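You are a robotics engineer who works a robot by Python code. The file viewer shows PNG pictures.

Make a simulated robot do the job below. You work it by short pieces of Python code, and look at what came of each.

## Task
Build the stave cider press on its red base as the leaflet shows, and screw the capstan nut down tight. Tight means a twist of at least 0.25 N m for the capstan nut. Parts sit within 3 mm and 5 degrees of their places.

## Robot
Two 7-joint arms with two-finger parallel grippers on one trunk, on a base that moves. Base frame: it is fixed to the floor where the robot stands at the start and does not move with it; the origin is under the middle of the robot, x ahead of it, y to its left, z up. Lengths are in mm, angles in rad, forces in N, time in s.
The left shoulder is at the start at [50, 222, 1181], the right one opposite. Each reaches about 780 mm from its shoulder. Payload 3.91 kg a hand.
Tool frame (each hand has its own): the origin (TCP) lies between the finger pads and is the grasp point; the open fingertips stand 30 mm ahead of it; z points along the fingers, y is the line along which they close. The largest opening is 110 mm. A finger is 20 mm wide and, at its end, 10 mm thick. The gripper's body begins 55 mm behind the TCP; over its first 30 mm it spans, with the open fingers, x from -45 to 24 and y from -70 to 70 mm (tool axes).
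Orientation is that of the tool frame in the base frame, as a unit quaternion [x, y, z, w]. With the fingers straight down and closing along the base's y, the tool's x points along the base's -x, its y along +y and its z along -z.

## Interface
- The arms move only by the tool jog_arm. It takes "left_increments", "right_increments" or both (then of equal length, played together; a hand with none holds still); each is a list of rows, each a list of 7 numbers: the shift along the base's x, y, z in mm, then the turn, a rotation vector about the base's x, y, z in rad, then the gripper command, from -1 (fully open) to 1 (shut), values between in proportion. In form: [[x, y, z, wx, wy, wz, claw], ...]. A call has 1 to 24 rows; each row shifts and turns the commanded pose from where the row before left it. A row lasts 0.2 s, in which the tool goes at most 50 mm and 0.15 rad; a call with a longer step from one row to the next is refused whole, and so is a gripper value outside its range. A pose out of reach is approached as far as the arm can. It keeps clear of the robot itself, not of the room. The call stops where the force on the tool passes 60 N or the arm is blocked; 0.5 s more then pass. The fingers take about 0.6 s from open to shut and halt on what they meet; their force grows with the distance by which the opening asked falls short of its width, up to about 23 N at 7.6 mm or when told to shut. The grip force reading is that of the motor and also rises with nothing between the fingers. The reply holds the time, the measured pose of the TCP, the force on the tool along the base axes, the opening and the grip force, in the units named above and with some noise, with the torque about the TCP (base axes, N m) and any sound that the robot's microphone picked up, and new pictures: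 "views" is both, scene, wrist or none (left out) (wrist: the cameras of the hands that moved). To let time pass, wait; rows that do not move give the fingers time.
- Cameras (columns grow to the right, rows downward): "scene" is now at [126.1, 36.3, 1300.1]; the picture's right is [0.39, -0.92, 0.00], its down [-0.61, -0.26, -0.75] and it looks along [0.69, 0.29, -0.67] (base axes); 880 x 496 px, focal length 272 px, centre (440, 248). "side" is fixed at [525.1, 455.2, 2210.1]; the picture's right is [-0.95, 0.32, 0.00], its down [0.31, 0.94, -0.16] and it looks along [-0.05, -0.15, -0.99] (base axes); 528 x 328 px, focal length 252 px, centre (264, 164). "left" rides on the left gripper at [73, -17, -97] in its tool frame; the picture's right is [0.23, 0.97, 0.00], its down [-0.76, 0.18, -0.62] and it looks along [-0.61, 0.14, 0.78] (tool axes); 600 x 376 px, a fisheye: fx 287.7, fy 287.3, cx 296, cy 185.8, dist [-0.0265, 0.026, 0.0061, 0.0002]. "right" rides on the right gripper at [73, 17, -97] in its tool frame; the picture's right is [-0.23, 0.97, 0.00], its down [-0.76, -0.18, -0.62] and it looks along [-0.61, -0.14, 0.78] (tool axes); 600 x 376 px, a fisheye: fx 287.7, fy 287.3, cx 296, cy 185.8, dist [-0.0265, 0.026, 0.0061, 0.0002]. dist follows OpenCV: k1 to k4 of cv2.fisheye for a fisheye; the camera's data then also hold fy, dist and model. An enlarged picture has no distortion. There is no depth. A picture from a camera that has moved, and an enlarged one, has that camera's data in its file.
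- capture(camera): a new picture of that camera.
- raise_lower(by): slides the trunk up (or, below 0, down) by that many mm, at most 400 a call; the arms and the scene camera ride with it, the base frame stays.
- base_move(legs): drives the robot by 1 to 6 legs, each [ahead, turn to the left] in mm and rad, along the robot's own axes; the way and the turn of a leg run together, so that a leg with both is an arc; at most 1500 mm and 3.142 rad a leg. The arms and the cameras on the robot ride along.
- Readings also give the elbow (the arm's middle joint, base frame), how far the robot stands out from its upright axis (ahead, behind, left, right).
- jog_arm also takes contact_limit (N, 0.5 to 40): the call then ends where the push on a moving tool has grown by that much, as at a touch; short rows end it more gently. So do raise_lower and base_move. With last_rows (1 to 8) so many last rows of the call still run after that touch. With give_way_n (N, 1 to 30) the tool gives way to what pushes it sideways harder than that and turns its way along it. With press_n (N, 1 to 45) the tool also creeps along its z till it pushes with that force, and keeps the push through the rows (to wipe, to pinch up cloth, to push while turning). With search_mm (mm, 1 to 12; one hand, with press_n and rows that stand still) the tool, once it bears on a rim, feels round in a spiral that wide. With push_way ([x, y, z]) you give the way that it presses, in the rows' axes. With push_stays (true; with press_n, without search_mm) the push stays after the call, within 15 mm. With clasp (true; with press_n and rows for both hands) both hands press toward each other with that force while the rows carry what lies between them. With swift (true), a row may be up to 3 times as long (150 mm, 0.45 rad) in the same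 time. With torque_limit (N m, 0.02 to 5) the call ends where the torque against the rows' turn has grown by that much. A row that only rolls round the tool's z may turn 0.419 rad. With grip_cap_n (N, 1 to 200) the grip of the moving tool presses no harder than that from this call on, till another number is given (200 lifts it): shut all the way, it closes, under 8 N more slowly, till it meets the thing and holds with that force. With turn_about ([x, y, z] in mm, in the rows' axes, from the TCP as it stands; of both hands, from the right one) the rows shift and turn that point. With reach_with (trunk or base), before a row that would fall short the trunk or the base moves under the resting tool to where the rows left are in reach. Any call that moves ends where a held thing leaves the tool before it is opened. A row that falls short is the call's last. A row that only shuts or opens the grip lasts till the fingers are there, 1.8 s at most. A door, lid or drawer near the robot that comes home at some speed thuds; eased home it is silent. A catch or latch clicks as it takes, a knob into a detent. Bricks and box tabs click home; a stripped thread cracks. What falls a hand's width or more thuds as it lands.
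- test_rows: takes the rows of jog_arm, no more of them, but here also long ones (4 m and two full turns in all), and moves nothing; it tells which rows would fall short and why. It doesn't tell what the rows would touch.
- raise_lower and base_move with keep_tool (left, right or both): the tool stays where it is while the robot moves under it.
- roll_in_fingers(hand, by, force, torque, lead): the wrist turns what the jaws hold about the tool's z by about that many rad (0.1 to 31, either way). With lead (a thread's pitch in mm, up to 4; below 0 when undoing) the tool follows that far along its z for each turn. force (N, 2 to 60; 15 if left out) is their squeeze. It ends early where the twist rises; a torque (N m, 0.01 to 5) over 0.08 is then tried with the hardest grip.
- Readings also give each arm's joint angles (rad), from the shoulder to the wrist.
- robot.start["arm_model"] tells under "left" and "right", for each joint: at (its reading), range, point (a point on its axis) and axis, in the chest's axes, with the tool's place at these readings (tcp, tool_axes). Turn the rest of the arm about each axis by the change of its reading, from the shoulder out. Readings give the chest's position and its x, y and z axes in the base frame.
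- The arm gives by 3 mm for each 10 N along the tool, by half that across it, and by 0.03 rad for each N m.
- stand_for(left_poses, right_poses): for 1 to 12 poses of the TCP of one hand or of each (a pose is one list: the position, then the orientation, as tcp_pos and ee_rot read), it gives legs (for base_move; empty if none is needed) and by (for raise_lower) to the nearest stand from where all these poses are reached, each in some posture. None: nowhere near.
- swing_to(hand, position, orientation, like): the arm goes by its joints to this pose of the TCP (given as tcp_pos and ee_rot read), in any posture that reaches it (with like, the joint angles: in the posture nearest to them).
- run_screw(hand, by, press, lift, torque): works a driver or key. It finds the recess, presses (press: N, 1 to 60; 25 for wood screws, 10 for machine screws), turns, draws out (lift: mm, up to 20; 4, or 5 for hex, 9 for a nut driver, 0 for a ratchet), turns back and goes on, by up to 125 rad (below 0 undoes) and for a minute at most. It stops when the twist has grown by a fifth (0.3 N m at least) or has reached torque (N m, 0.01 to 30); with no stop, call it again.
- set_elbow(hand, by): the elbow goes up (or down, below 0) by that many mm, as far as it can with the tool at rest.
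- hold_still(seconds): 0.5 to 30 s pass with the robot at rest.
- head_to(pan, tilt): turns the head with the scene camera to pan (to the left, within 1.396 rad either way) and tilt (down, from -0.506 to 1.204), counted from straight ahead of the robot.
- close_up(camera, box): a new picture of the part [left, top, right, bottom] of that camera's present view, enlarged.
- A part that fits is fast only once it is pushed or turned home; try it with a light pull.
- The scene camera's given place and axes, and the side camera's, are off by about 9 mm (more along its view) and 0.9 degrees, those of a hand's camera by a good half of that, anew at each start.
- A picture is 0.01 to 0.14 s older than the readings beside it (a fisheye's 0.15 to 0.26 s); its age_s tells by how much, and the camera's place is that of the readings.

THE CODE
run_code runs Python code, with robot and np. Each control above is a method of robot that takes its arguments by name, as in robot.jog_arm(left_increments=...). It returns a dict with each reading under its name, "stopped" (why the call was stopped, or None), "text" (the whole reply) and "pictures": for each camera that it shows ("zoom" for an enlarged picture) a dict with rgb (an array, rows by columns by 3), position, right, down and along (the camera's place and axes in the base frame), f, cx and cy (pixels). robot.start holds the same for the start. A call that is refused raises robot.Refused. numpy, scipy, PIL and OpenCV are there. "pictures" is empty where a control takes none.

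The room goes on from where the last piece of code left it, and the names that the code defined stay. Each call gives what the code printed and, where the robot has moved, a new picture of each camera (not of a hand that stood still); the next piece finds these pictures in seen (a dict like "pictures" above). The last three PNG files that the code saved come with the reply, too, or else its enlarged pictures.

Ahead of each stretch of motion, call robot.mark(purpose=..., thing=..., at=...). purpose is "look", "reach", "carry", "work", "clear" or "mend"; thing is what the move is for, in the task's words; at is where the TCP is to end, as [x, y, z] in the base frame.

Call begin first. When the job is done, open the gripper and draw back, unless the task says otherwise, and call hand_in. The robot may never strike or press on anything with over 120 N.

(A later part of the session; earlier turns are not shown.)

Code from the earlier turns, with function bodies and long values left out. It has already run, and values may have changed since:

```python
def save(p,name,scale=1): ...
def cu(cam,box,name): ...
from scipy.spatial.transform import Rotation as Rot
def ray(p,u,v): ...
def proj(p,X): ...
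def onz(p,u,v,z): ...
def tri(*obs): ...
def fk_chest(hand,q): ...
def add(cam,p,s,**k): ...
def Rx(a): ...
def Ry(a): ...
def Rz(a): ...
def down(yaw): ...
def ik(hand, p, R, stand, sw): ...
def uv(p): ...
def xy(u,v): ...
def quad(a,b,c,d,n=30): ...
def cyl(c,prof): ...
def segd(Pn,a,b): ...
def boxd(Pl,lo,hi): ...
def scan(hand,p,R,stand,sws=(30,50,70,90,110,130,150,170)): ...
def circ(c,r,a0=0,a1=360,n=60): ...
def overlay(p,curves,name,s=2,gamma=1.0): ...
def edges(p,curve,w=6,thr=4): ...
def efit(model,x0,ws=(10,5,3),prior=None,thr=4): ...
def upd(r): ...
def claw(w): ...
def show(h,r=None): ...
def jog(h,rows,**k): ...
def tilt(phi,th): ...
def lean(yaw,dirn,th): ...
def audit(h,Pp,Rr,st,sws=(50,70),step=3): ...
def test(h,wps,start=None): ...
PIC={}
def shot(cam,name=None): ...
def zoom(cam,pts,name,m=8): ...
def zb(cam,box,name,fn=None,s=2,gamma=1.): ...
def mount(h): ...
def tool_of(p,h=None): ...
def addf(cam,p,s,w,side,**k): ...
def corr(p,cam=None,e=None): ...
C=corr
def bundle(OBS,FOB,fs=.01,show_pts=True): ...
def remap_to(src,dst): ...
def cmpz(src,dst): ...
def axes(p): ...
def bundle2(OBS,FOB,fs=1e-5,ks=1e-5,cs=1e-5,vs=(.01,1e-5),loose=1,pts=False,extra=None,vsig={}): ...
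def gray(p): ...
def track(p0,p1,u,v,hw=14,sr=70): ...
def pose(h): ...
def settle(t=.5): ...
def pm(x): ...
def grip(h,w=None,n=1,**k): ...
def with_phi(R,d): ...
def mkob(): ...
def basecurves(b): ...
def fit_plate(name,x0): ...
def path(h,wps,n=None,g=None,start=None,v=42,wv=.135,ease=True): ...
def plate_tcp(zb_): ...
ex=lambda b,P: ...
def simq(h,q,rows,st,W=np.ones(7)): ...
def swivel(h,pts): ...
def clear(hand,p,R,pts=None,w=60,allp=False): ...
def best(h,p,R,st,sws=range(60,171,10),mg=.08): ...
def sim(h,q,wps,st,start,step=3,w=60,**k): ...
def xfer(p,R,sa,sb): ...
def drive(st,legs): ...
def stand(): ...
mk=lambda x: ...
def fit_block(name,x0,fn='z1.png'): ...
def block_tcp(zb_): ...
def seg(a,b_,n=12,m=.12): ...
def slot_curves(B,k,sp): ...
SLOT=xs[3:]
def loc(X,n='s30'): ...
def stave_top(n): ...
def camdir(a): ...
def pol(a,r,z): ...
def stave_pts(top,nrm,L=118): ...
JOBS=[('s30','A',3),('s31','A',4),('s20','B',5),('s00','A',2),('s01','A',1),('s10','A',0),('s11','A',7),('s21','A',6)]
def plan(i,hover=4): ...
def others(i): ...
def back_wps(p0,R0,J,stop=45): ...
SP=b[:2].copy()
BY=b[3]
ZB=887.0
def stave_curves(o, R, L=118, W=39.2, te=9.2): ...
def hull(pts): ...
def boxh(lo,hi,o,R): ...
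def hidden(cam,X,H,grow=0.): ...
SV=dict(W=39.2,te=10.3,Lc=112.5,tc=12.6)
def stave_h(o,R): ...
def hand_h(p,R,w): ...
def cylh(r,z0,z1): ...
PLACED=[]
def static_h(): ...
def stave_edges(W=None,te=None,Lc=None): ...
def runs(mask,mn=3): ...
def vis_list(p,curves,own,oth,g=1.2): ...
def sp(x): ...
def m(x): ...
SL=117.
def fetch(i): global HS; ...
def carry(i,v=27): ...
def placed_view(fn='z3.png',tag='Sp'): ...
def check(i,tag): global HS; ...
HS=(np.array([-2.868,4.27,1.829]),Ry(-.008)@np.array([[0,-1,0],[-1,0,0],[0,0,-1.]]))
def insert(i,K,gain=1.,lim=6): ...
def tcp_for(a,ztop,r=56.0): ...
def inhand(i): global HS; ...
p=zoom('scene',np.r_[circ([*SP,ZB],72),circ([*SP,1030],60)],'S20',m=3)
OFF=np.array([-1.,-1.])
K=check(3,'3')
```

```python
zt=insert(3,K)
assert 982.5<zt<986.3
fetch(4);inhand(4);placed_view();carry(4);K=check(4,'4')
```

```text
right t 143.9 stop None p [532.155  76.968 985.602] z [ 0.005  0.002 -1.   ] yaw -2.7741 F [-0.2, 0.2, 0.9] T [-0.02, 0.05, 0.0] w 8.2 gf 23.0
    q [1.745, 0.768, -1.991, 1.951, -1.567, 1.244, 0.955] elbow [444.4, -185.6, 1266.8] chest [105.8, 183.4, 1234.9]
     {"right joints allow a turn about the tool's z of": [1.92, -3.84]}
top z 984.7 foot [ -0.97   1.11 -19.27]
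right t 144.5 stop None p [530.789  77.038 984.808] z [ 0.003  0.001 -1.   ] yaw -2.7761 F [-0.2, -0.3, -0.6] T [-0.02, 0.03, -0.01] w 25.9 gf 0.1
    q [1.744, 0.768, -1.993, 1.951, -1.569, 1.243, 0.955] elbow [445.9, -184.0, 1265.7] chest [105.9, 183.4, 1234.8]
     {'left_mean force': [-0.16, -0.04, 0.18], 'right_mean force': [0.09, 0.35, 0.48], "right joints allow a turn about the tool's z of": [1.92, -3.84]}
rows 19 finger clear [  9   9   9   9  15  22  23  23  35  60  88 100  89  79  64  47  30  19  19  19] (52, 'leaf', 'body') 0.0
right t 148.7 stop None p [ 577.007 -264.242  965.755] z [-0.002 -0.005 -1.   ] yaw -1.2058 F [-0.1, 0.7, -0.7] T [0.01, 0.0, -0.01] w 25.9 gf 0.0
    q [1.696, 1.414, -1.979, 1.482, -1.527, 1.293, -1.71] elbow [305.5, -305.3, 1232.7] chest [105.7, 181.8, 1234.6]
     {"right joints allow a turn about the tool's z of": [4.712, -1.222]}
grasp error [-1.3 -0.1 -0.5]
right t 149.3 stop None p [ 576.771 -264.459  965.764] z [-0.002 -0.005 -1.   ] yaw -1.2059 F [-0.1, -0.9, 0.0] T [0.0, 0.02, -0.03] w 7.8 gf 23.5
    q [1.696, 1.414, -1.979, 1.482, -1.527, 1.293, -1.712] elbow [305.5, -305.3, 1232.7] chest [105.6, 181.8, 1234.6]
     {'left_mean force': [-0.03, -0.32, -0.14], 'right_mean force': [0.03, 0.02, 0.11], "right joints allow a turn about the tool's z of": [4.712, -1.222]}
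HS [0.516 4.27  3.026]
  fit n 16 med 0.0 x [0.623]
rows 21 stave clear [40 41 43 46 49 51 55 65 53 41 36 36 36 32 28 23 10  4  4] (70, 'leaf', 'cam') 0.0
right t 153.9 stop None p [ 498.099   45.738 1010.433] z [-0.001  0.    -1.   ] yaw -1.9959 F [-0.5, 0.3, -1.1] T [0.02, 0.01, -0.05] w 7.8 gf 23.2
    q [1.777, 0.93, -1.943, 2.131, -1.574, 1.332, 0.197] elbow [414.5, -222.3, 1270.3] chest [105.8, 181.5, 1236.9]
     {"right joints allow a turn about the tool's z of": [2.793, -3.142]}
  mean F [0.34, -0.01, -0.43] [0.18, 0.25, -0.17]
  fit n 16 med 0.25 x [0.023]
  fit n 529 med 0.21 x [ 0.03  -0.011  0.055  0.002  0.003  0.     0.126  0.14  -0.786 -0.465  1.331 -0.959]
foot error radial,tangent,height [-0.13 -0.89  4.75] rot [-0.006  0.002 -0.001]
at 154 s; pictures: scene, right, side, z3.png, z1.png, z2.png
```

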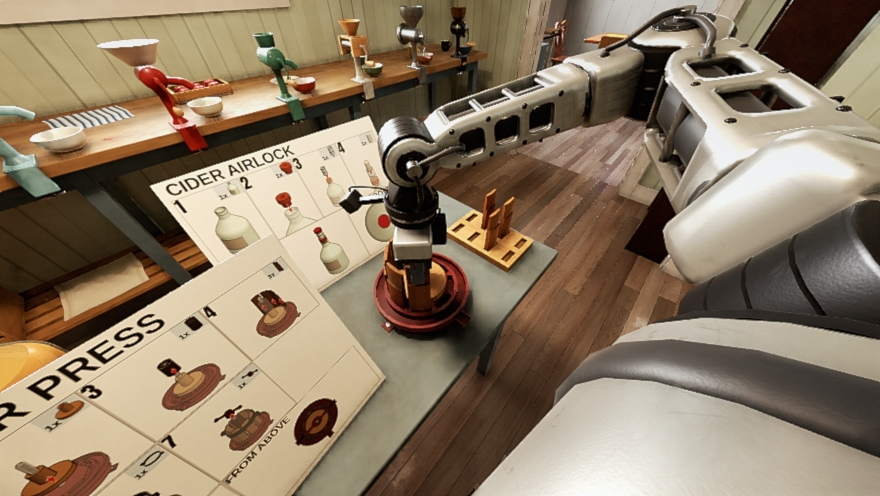

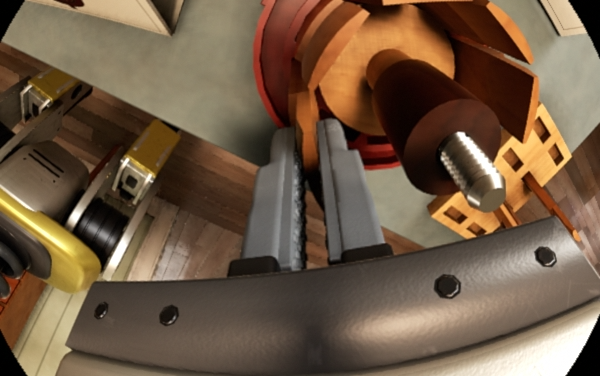

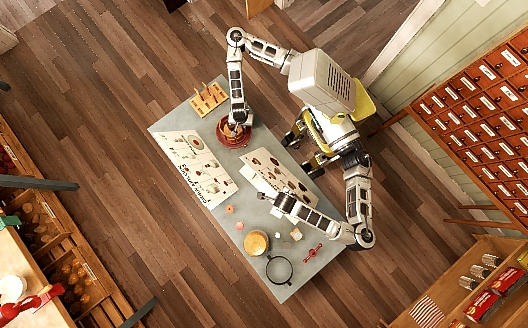

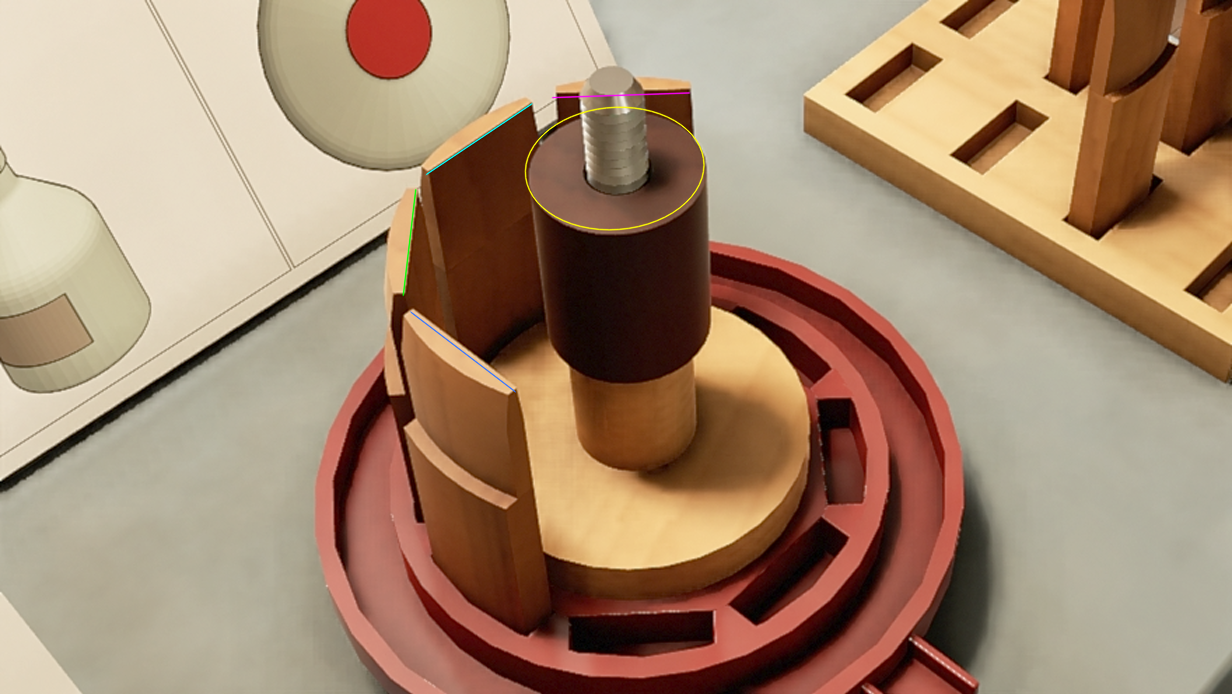

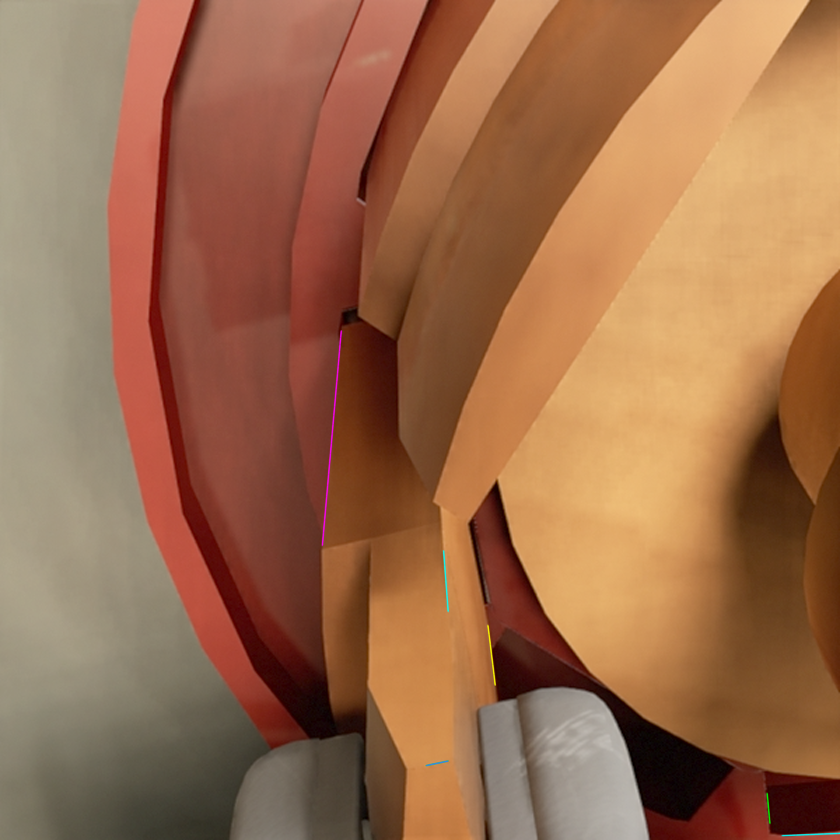

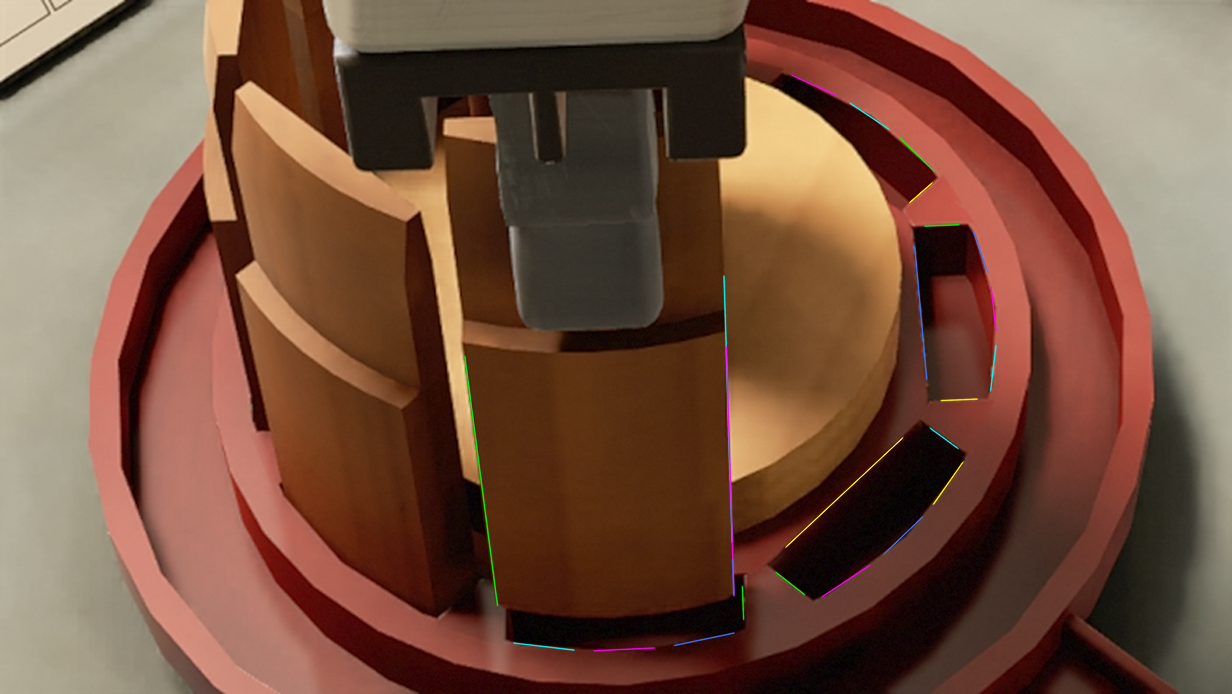

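```python
zt=insert(4,K)
assert 982.5<zt<986.3
OFF=np.array([0.,-.3])
fetch(5);inhand(5);placed_view();carry(5);K=check(5,'5')
```

```text
right t 157.5 stop None p [498.85   44.797 986.762] z [ 0.004 -0.004 -1.   ] yaw -1.9938 F [-0.9, 0.4, 3.7] T [-0.05, 0.06, 0.01] w 7.8 gf 23.7
    q [1.724, 0.923, -1.967, 2.122, -1.641, 1.292, 0.208] elbow [420.9, -221.5, 1256.2] chest [105.5, 181.6, 1237.0]
     {"right joints allow a turn about the tool's z of": [2.793, -3.142]}
top z 983.8 foot [ -1.27   1.49 -20.18]
right t 158.0 stop None p [500.22   45.369 985.986] z [ 0.003 -0.005 -1.   ] yaw -1.9947 F [-0.6, -0.1, -0.2] T [-0.01, 0.01, 0.01] w 26.1 gf 0.1
    q [1.723, 0.923, -1.969, 2.119, -1.641, 1.29, 0.204] elbow [420.9, -221.5, 1256.2] chest [105.6, 181.5, 1236.9]
     {'left_mean force': [0.03, -0.03, -0.41], 'right_mean force': [-0.04, -0.22, 0.92], "right joints allow a turn about the tool's z of": [2.793, -3.142]}
rows 16 finger clear [  8   9   9   9  18  23  24  42  72  90 105  93  60  38  31  31  31] (64, 'leaf', 'cam') 0.0
right t 161.5 stop None p [ 601.317 -191.112  965.484] z [-0.003  0.003 -1.   ] yaw -1.2057 F [0.2, -0.1, 0.1] T [0.02, 0.02, 0.01] w 26.1 gf 0.0
    q [1.648, 1.271, -1.936, 1.536, -1.532, 1.283, -1.517] elbow [341.3, -288.1, 1237.5] chest [105.7, 181.5, 1236.5]
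     {"right joints allow a turn about the tool's z of": [4.538, -1.396]}
grasp error [ 1.9  1.5 -0.2]
right t 162.1 stop None p [ 601.519 -191.015  965.697] z [-0.002  0.003 -1.   ] yaw -1.2056 F [0.0, -0.6, -0.5] T [0.01, -0.02, 0.0] w 8.1 gf 22.9
    q [1.648, 1.271, -1.936, 1.536, -1.532, 1.283, -1.517] elbow [343.0, -285.5, 1238.7] chest [105.7, 181.5, 1236.5]
     {'left_mean force': [0.0, 0.15, 0.01], 'right_mean force': [-0.12, 0.19, 0.12], "right joints allow a turn about the tool's z of": [4.538, -1.396]}
HS [0.656 4.27  2.904]
  fit n 16 med 0.0 x [0.56]
rows 16 stave clear [21 24 34 50 59 44 36 33 33 31 25 10  4  4] (109, 'leaf', 'cam') 0.0
right t 165.7 stop None p [ 498.542    2.893 1011.43 ] z [-0.002 -0.001 -1.   ] yaw -1.2139 F [-0.7, 0.2, -0.5] T [0.0, 0.0, 0.0] w 8.1 gf 23.5
    q [1.78, 1.094, -1.936, 2.164, -1.59, 1.37, -0.709] elbow [383.2, -258.1, 1259.3] chest [106.3, 183.0, 1235.2]
     {"right joints allow a turn about the tool's z of": [3.665, -2.269]}
  mean F [0.5, -0.37, 0.15] [-0.24, -0.15, -0.22]
  fit n 16 med 0.03 x [0.022]
  fit n 429 med 0.25 x [ 0.09  -0.108  0.26   0.002  0.008 -0.002 -0.218  0.922 -0.398 -1.106  1.84  -0.912]
foot error radial,tangent,height [-2.39 -0.82  5.89] rot [ 0.005  0.006 -0.006]
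at 166 s; pictures: scene, right, side, z3.png, z1.png, z2.png
```

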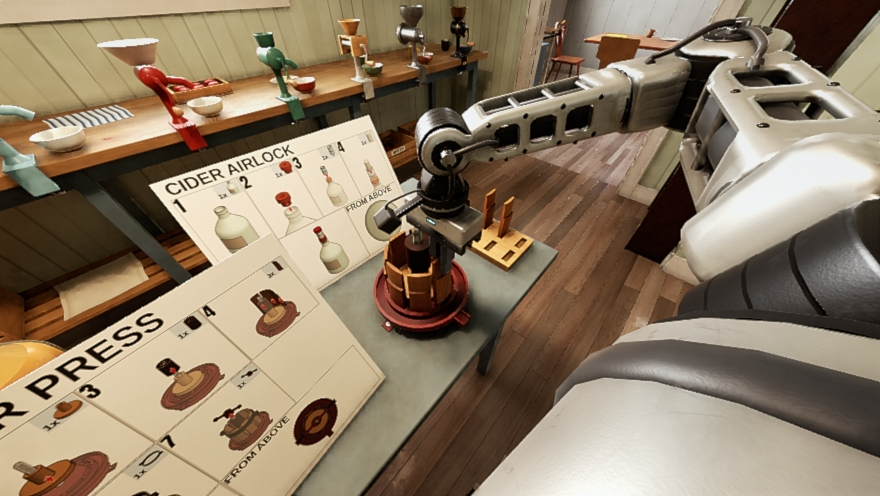

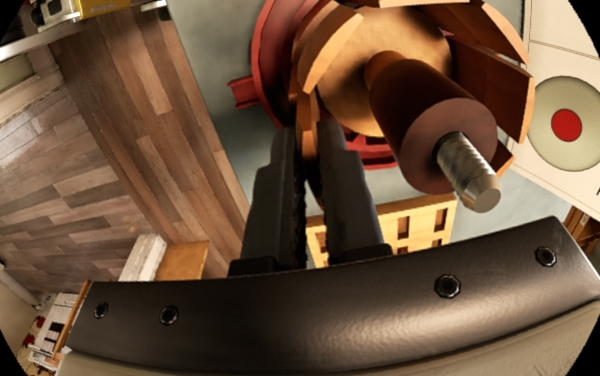

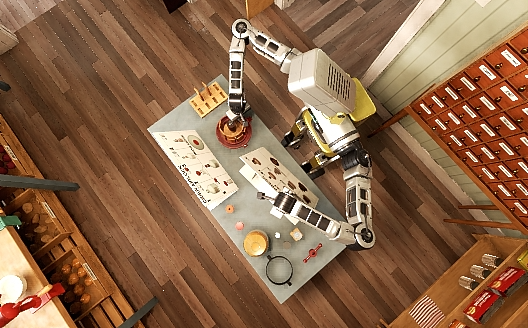

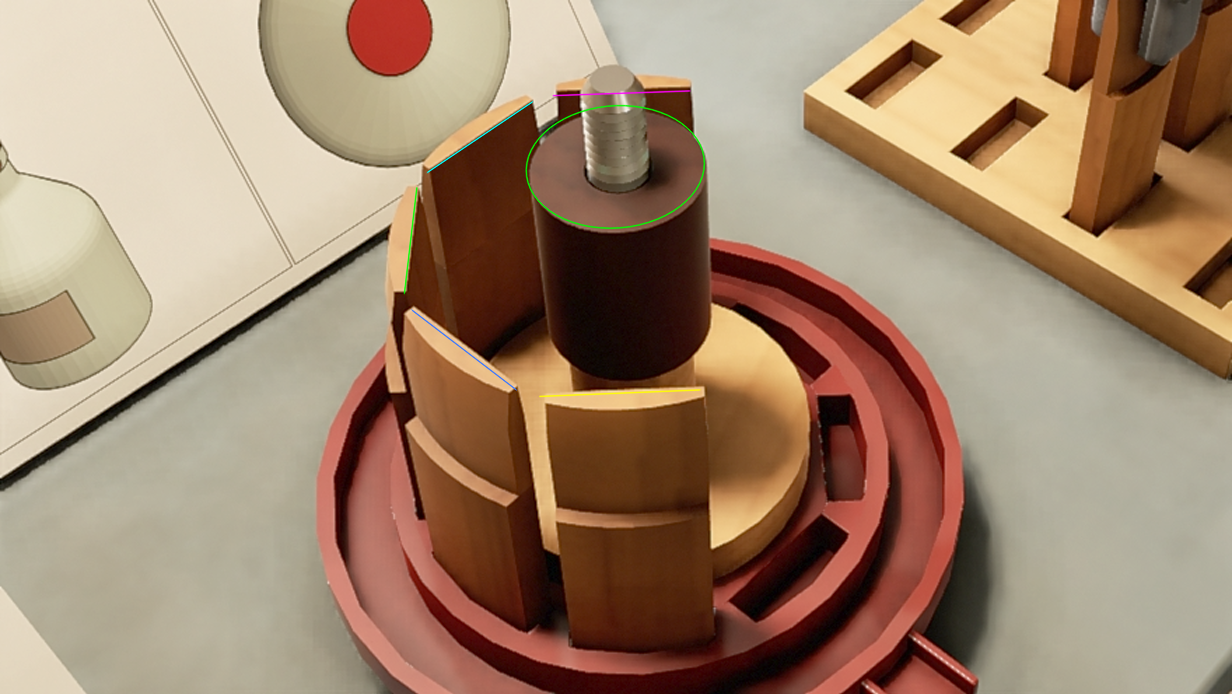

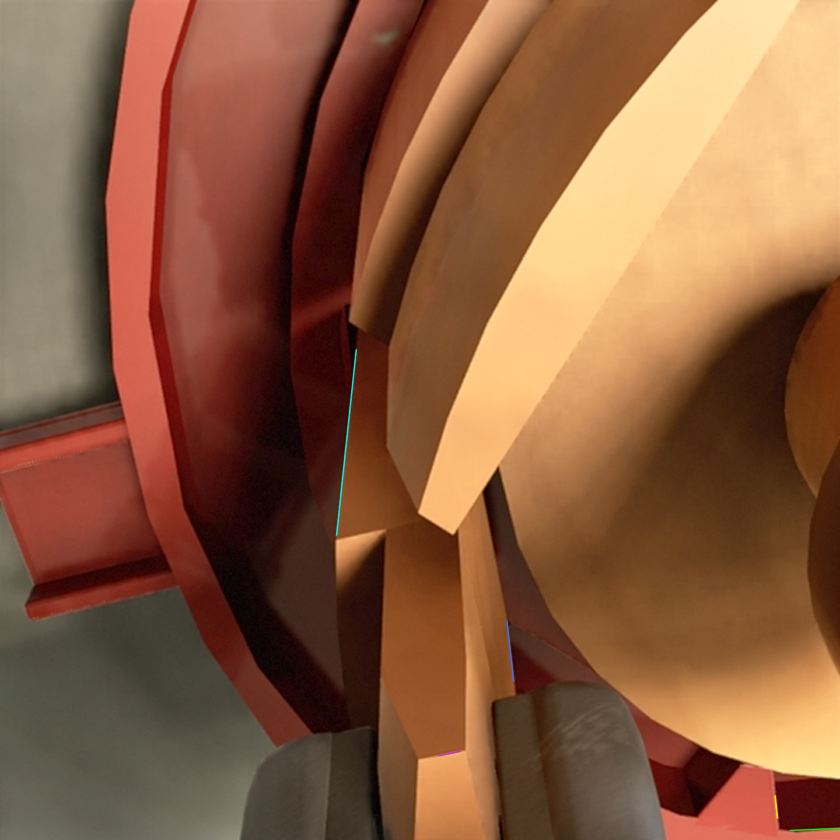

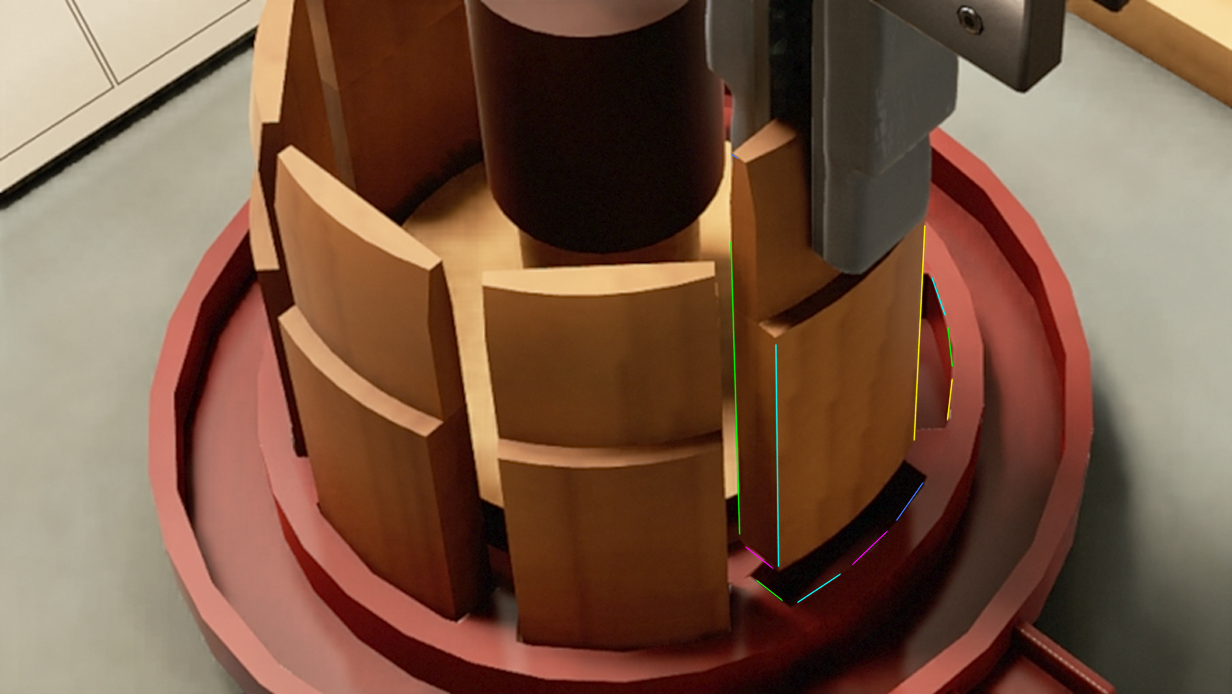

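```python
zt=insert(5,K,.95)
assert 982.5<zt<986.3
OFF=np.array([0.,0.])
fetch(6);inhand(6);placed_view();carry(6);K=check(6,'6')
```

```text
right t 168.9 stop None p [495.727  -0.035 987.482] z [-0.001  0.    -1.   ] yaw -1.2142 F [0.3, -0.5, 4.1] T [-0.03, 0.06, 0.03] w 8.1 gf 23.0
    q [1.723, 1.096, -1.962, 2.159, -1.656, 1.321, -0.703] elbow [386.1, -258.3, 1249.4] chest [105.9, 183.1, 1235.3]
     {"right joints allow a turn about the tool's z of": [3.665, -2.269]}
top z 984.8 foot [  1.19  -0.21 -19.16]
right t 169.9 stop None p [495.73   -0.048 987.483] z [-0.002 -0.    -1.   ] yaw -1.2142 F [0.4, 0.8, -1.4] T [-0.02, 0.0, -0.02] w 25.8 gf 0.0
    q [1.723, 1.096, -1.96, 2.159, -1.655, 1.321, -0.703] elbow [386.1, -258.3, 1249.4] chest [106.3, 183.0, 1235.2]
     {'left_mean force': [-0.39, 0.22, 0.18], 'right_mean force': [0.18, -0.05, 0.22], "right joints allow a turn about the tool's z of": [3.665, -2.269]}
rows 15 finger clear [ 12  12  12  12  15  39  65  82 102  79  52  41  31  18  18  19] (103, 'leaf', 'cam') 0.0
right t 173.3 stop None p [ 624.605 -246.457  963.174] z [-0.004  0.004 -1.   ] yaw -1.2025 F [0.3, -0.1, -0.4] T [-0.01, 0.04, 0.01] w 25.8 gf 0.1
    q [1.635, 1.234, -1.953, 1.288, -1.452, 1.272, -1.744] elbow [349.9, -282.3, 1235.5] chest [105.3, 183.1, 1235.1]
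     {"right joints allow a turn about the tool's z of": [4.712, -1.222]}
grasp error [-0.1  0.6  2. ]
right t 174.0 stop None p [ 624.355 -246.259  964.802] z [-0.002  0.004 -1.   ] yaw -1.2024 F [0.4, 0.6, 0.7] T [-0.02, 0.01, 0.0] w 7.8 gf 23.0
    q [1.641, 1.237, -1.95, 1.29, -1.454, 1.278, -1.742] elbow [349.9, -282.3, 1235.5] chest [105.4, 183.1, 1235.1]
     {"right joints allow a turn about the tool's z of": [4.712, -1.222]}
HS [0.304 4.27  2.112]
  fit n 16 med 0.0 x [0.859]
rows 17 stave clear [41 41 42 44 47 61 76 60 47 37 30 24  9  6  6] (164, 'leaf', 'body') 0.0
right t 177.8 stop None p [ 528.642  -34.577 1011.737] z [-0.003  0.008 -1.   ] yaw -0.4285 F [0.1, 0.1, 0.0] T [-0.01, 0.0, -0.04] w 7.8 gf 23.7
    q [1.749, 1.162, -1.901, 2.042, -1.578, 1.388, -1.681] elbow [370.1, -268.8, 1252.7] chest [105.5, 183.1, 1234.8]
     {"right joints allow a turn about the tool's z of": [4.538, -1.222]}
  mean F [0.03, 0.04, 0.19] [0.04, 0.05, -0.19]
  fit n 16 med 0.0 x [0.006]
  fit n 346 med 0.09 x [-0.023  0.017 -0.006  0.     0.002  0.    -0.328  0.548  0.97   0.434  0.562 -0.12 ]
foot error radial,tangent,height [0.5  0.74 6.09] rot [-0.002  0.009 -0.005]
at 178 s; pictures: scene, right, side, z3.png, z1.png, z2.png
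```

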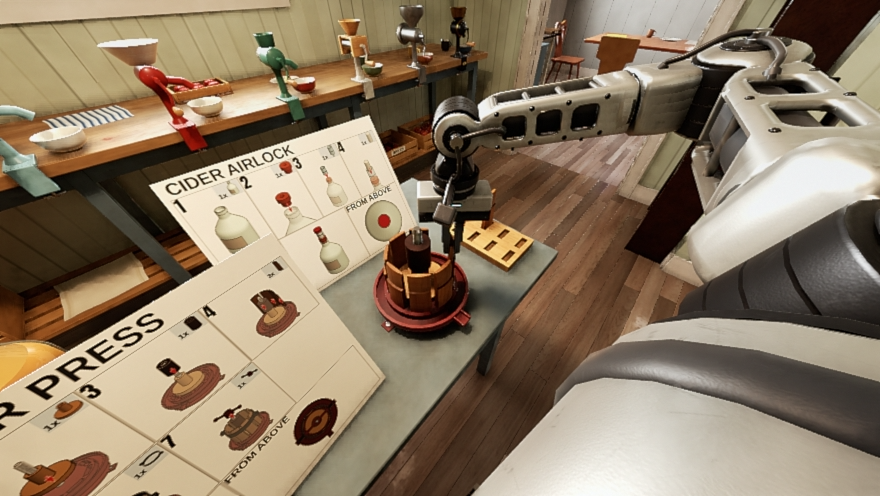

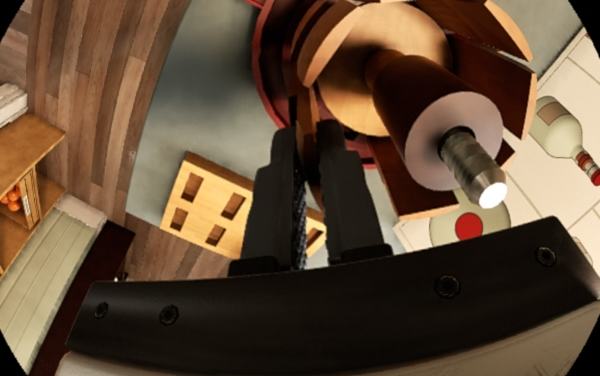

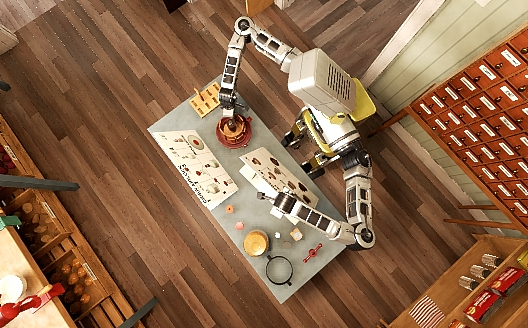

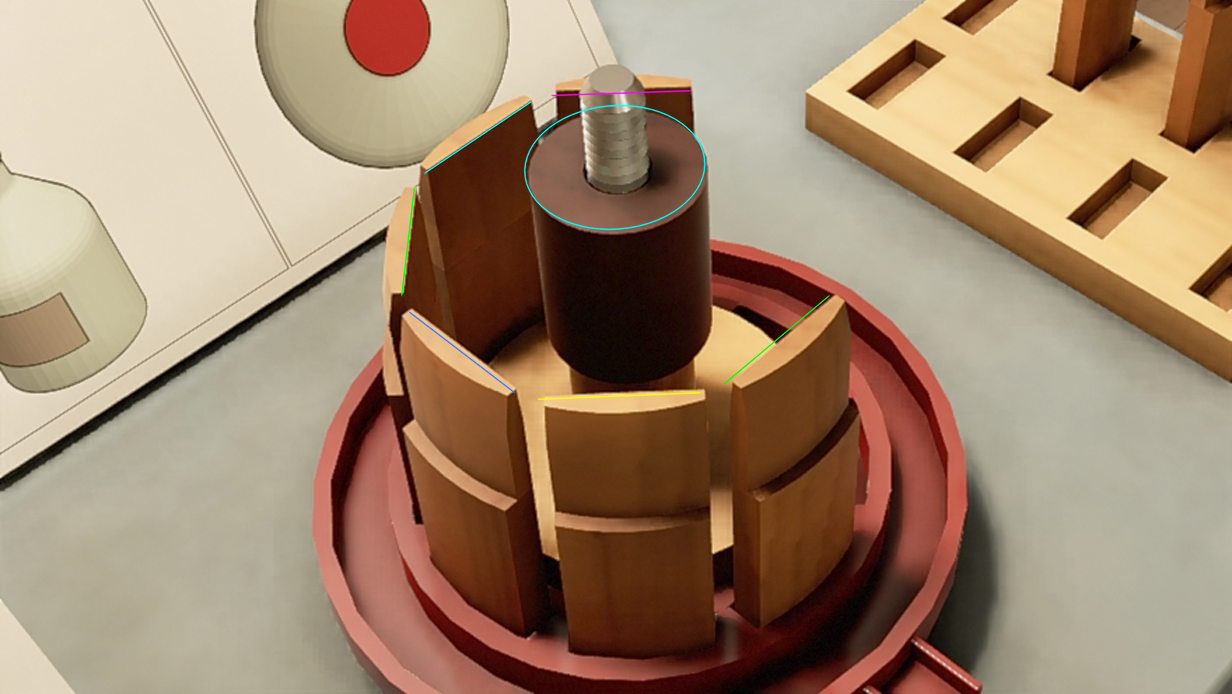

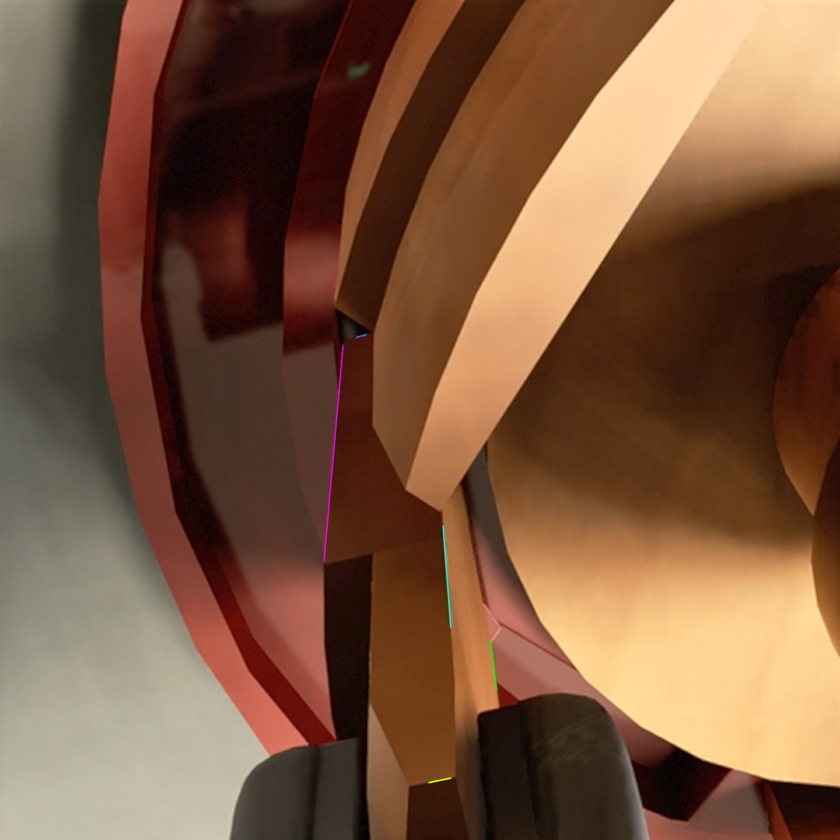

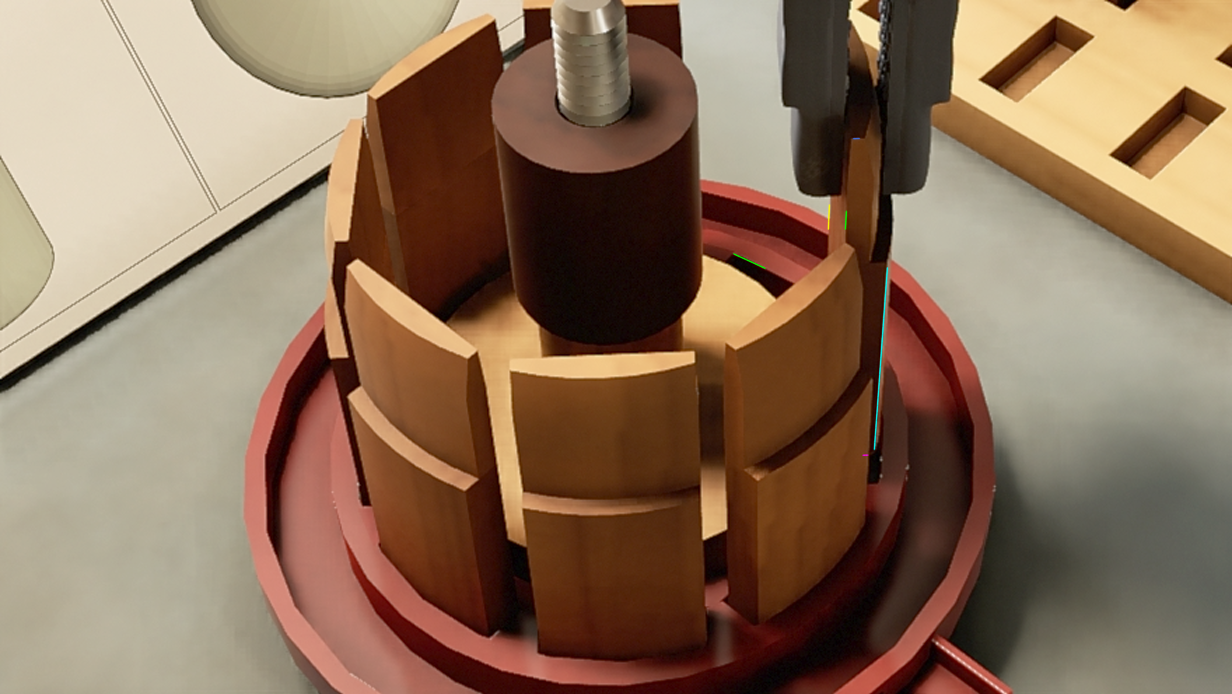

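```python
def gon(c,r,ph,N=24):
    a=ph+np.arange(N+1)*2*np.pi/N;V=np.c_[c[0]+r*np.cos(a),c[1]+r*np.sin(a),np.full(N+1,c[2])];return [seg(V[j],V[j+1],8) for j in range(N)]
for nm in ('R16_base','Rh1'):
    p=C(PIC[nm]);occ=static_h()[:4]
    if nm=='Rh1': t_,R_=tool_of(PIC[nm]);occ=occ+hand_h(t_,R_,8)+stave_h(pol(BY-np.pi,56,1009),Rz(BY-np.pi))
    for ph in (0,np.pi/24):
        cur=lambda x:[c for k in range(8) for c in slot_curves([x[0],x[1],x[2],BY],k,SLOT)]+gon(x[:3],x[3],BY+ph)
        x0=np.array([*SP,ZB,75.3]);vl=vis_list(p,cur(x0),[],occ,2)
        x=efit(lambda x:(lambda cs:[(p,cs[j][r]) for j,r in vl])(cur(x)),x0,ws=(10,5,2.5),thr=.8)
        if ph==0 and nm=='Rh1': overlay(p,[cur(x)[j][r] for j,r in vl],'z3.png',2,.7)
```

```text
fit n 416 med 0.5 x [553.16   21.024 886.454  76.28 ]
  fit n 414 med 0.5 x [553.159  21.026 886.442  76.276]
  fit n 240 med 0.73 x [552.417  21.816 885.62   76.208]
  fit n 239 med 0.74 x [552.411  21.8   885.6    76.203]
at 178 s; pictures: z3.png
```

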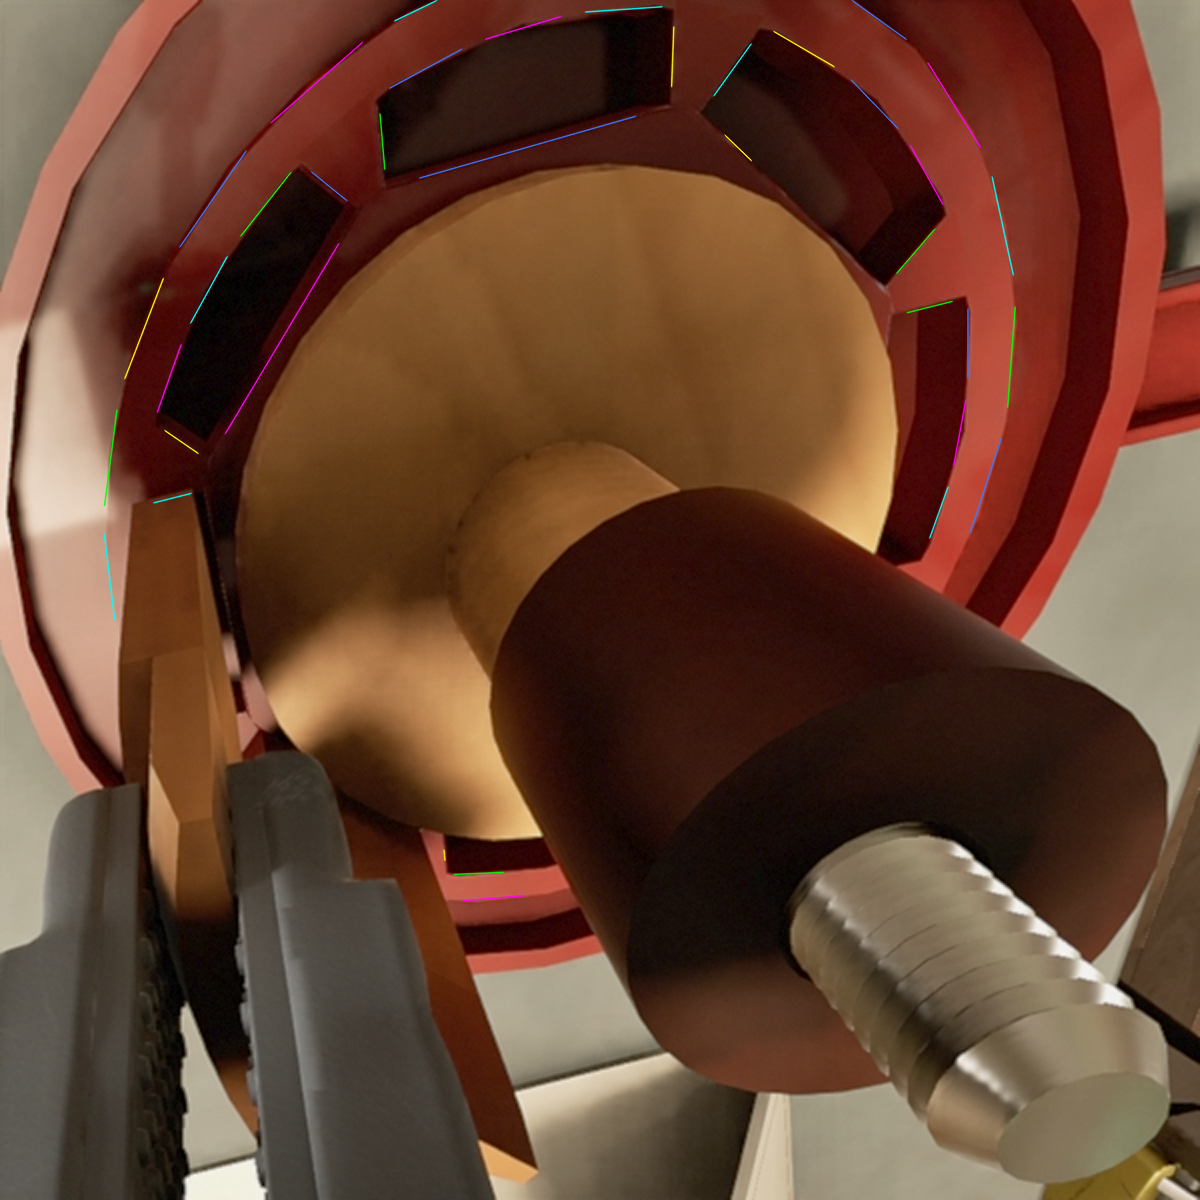

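```python
p=C(PIC['R16_base']);occ=static_h()[:4]
for ph in (np.pi/48,3*np.pi/48):
    cur=lambda x:[c for k in range(8) for c in slot_curves([x[0],x[1],x[2],BY],k,SLOT)]+gon(x[:3],x[3],BY+x[4])
    x0=np.array([553.16,21.02,886.45,76.3,ph]);vl=vis_list(p,cur(x0),[],occ,2)
    x=efit(lambda x:(lambda cs:[(p,cs[j][r]) for j,r in vl])(cur(x)),x0,ws=(4,2.5,2.5),thr=.8)
RING=x[3:].copy()
_slot0=slot_curves
def check(i,tag):
    global HS
    J=plan(i);a=J['a'];k=J['k'];p1,R1=pose('right');o=p1+R1@HS[0];Rn=R1@HS[1];s=-1 if JOBS[i][1]=='A' else 1
    foot=np.concatenate(slot_curves([*SP,ZB,BY],k,SLOT))
    vh=C(zoom('right',np.r_[circ([*SP,ZB],70),np.concatenate(stave_curves(o,Rn))],'Rh'+tag,m=6));vf=C(zoom('right',foot,'Rf'+tag,m=38))
    vs=C(zoom('scene',np.r_[circ([*SP,ZB],77),np.concatenate(stave_curves(o,Rn))],'Ss'+tag,m=3))
    def spx(x): return o+Rn@x[:3],Rn@Rot.from_rotvec(x[3:6]).as_matrix()
    W,te,Lc=SV['W'],SV['te'],SV['Lc'];tope=seg([0,s*W/2,0],[2.8,s*W/2,0],16,.25)
    y=efit(lambda y:[(vf,o+(tope+[0,y[0],0])@Rn.T)],[0.],ws=(28,6),thr=.8);o=o+Rn@[0,y[0],0]
    views=[vh,vf,vs];hh=hand_h(p1,R1,8);sh=stave_h(o,Rn);st=static_h()
    VL=[vis_list(p,[o+c@Rn.T for c in stave_edges()],sh,hh+st+[boxh([-200,-200,-50],[200,200,-1],np.r_[SP,ZB],np.eye(3))],.5) for p in views]
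    sc_=[c for kk in range(8) if kk not in PLACED for c in slot_curves([*SP,ZB,BY],kk,SLOT)]+gon([*SP,ZB],RING[0],BY+RING[1]);SVL=[vis_list(p,sc_,[],hh+sh+st,1.5) for p in views]
    def m(x):
        oo,RR=spx(x);E_=stave_edges();out=[(vf,oo+tope@RR.T)]
        for n,p in enumerate(views):
            d=x[8:11] if n==2 else 0
            out+=[(p,oo+E_[j][r]@RR.T+d) for j,r in VL[n]]+[(p,sc_[j][r]+[x[6],x[7],x[11]]+d) for j,r in SVL[n]]
        return out
    x=efit(m,np.r_[np.zeros(11),-1],ws=(10,5,2.5),thr=.8,prior=lambda x:np.tile(np.r_[x[0]/.2,x[1]/1,x[2]/.15,x[3]/.02,x[4]/.006,x[5]/.003,x[6:8]/1,x[8:11]/1.,(x[11]+1)/.3]/4,16))
    oo,RR=spx(x);HS=(R1.T@(oo-p1),R1.T@RR);bot=oo-SL*RR[:,2];tg=pol(a,56.0,ZB)+[x[6],x[7],x[11]]
    e=Rz(a).T@(bot-tg);rv=Rz(a).T@Rot.from_matrix(RR@Rz(a).T).as_rotvec()
    print('foot error radial,tangent,height',e.round(2),'rot',rv.round(4))
    overlay(vf,[c for p,c in m(x) if p is vf],'z1.png',1.4,.7);overlay(vs,[c for p,c in m(x) if p is vs],'z2.png',1.4,.7)
    return dict(d=tg-bot,bot=bot,rv=-Rz(a)@rv,p=p1)
K=check(6,'6')
```

```text
fit n 412 med 0.5 x [553.137  21.026 886.526  76.27    0.065]
  fit n 414 med 0.5 x [553.134  21.036 886.541  76.268   0.198]
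Traceback (most recent call last):
  File "code64", line 33, in <module>
    K=check(6,'6')
  File "code64", line 11, in check
    J=plan(i);a=J['a'];k=J['k'];p1,R1=pose('right');o=p1+R1@HS[0];Rn=R1@HS[1];s=-1 if JOBS[i][1]=='A' else 1
                                      ~~~~^^^^^^^^^
  File "code21", line 5, in pose
    f=shot(h);return tool_of(f,h)
                     ~~~~~~~^^^^^
  File "code15", line 8, in tool_of
    h=h or p['cam'];m,Rm=mount(h);M=np.array([p['right'],p['down'],p['along']],float).T;U,_,Vt=np.linalg.svd(M);R=U@Vt@Rm.T
                                                                                                                  ~~~~^~~~~
ValueError: matmul: Input operand 1 has a mismatch in its core dimension 0, with gufunc signature (n?,k),(k,m?)->(n?,m?) (size 7 is different from 3)
at 178 s; pictures: none, as the robot has not moved
```

```python
def mount(h,a_=np.radians(13.12),t_=np.arccos(.782)):
    s=1 if h=='left' else -1
    rg=np.array([s*np.sin(a_),np.cos(a_),0]);al=np.array([-np.cos(a_)*np.sin(t_),s*np.sin(a_)*np.sin(t_),np.cos(t_)])
    return np.array([73.0,-s*17.0,-96.6]),np.c_[rg,np.cross(al,rg),al]
def gon(c,r,ph): return [circ(c,r,0,359,200)]
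RING=[75.83,0]
K=check(6,'6')
```

```text
fit n 16 med 0.0 x [-0.004]
  fit n 530 med 0.2 x [ 0.001 -0.006  0.016 -0.     0.     0.    -1.148 -0.536  1.716 -0.219 -0.333 -1.243]
foot error radial,tangent,height [-0.85  1.03  7.23] rot [-0.002  0.009 -0.005]
at 178 s; pictures: z1.png, z2.png
```

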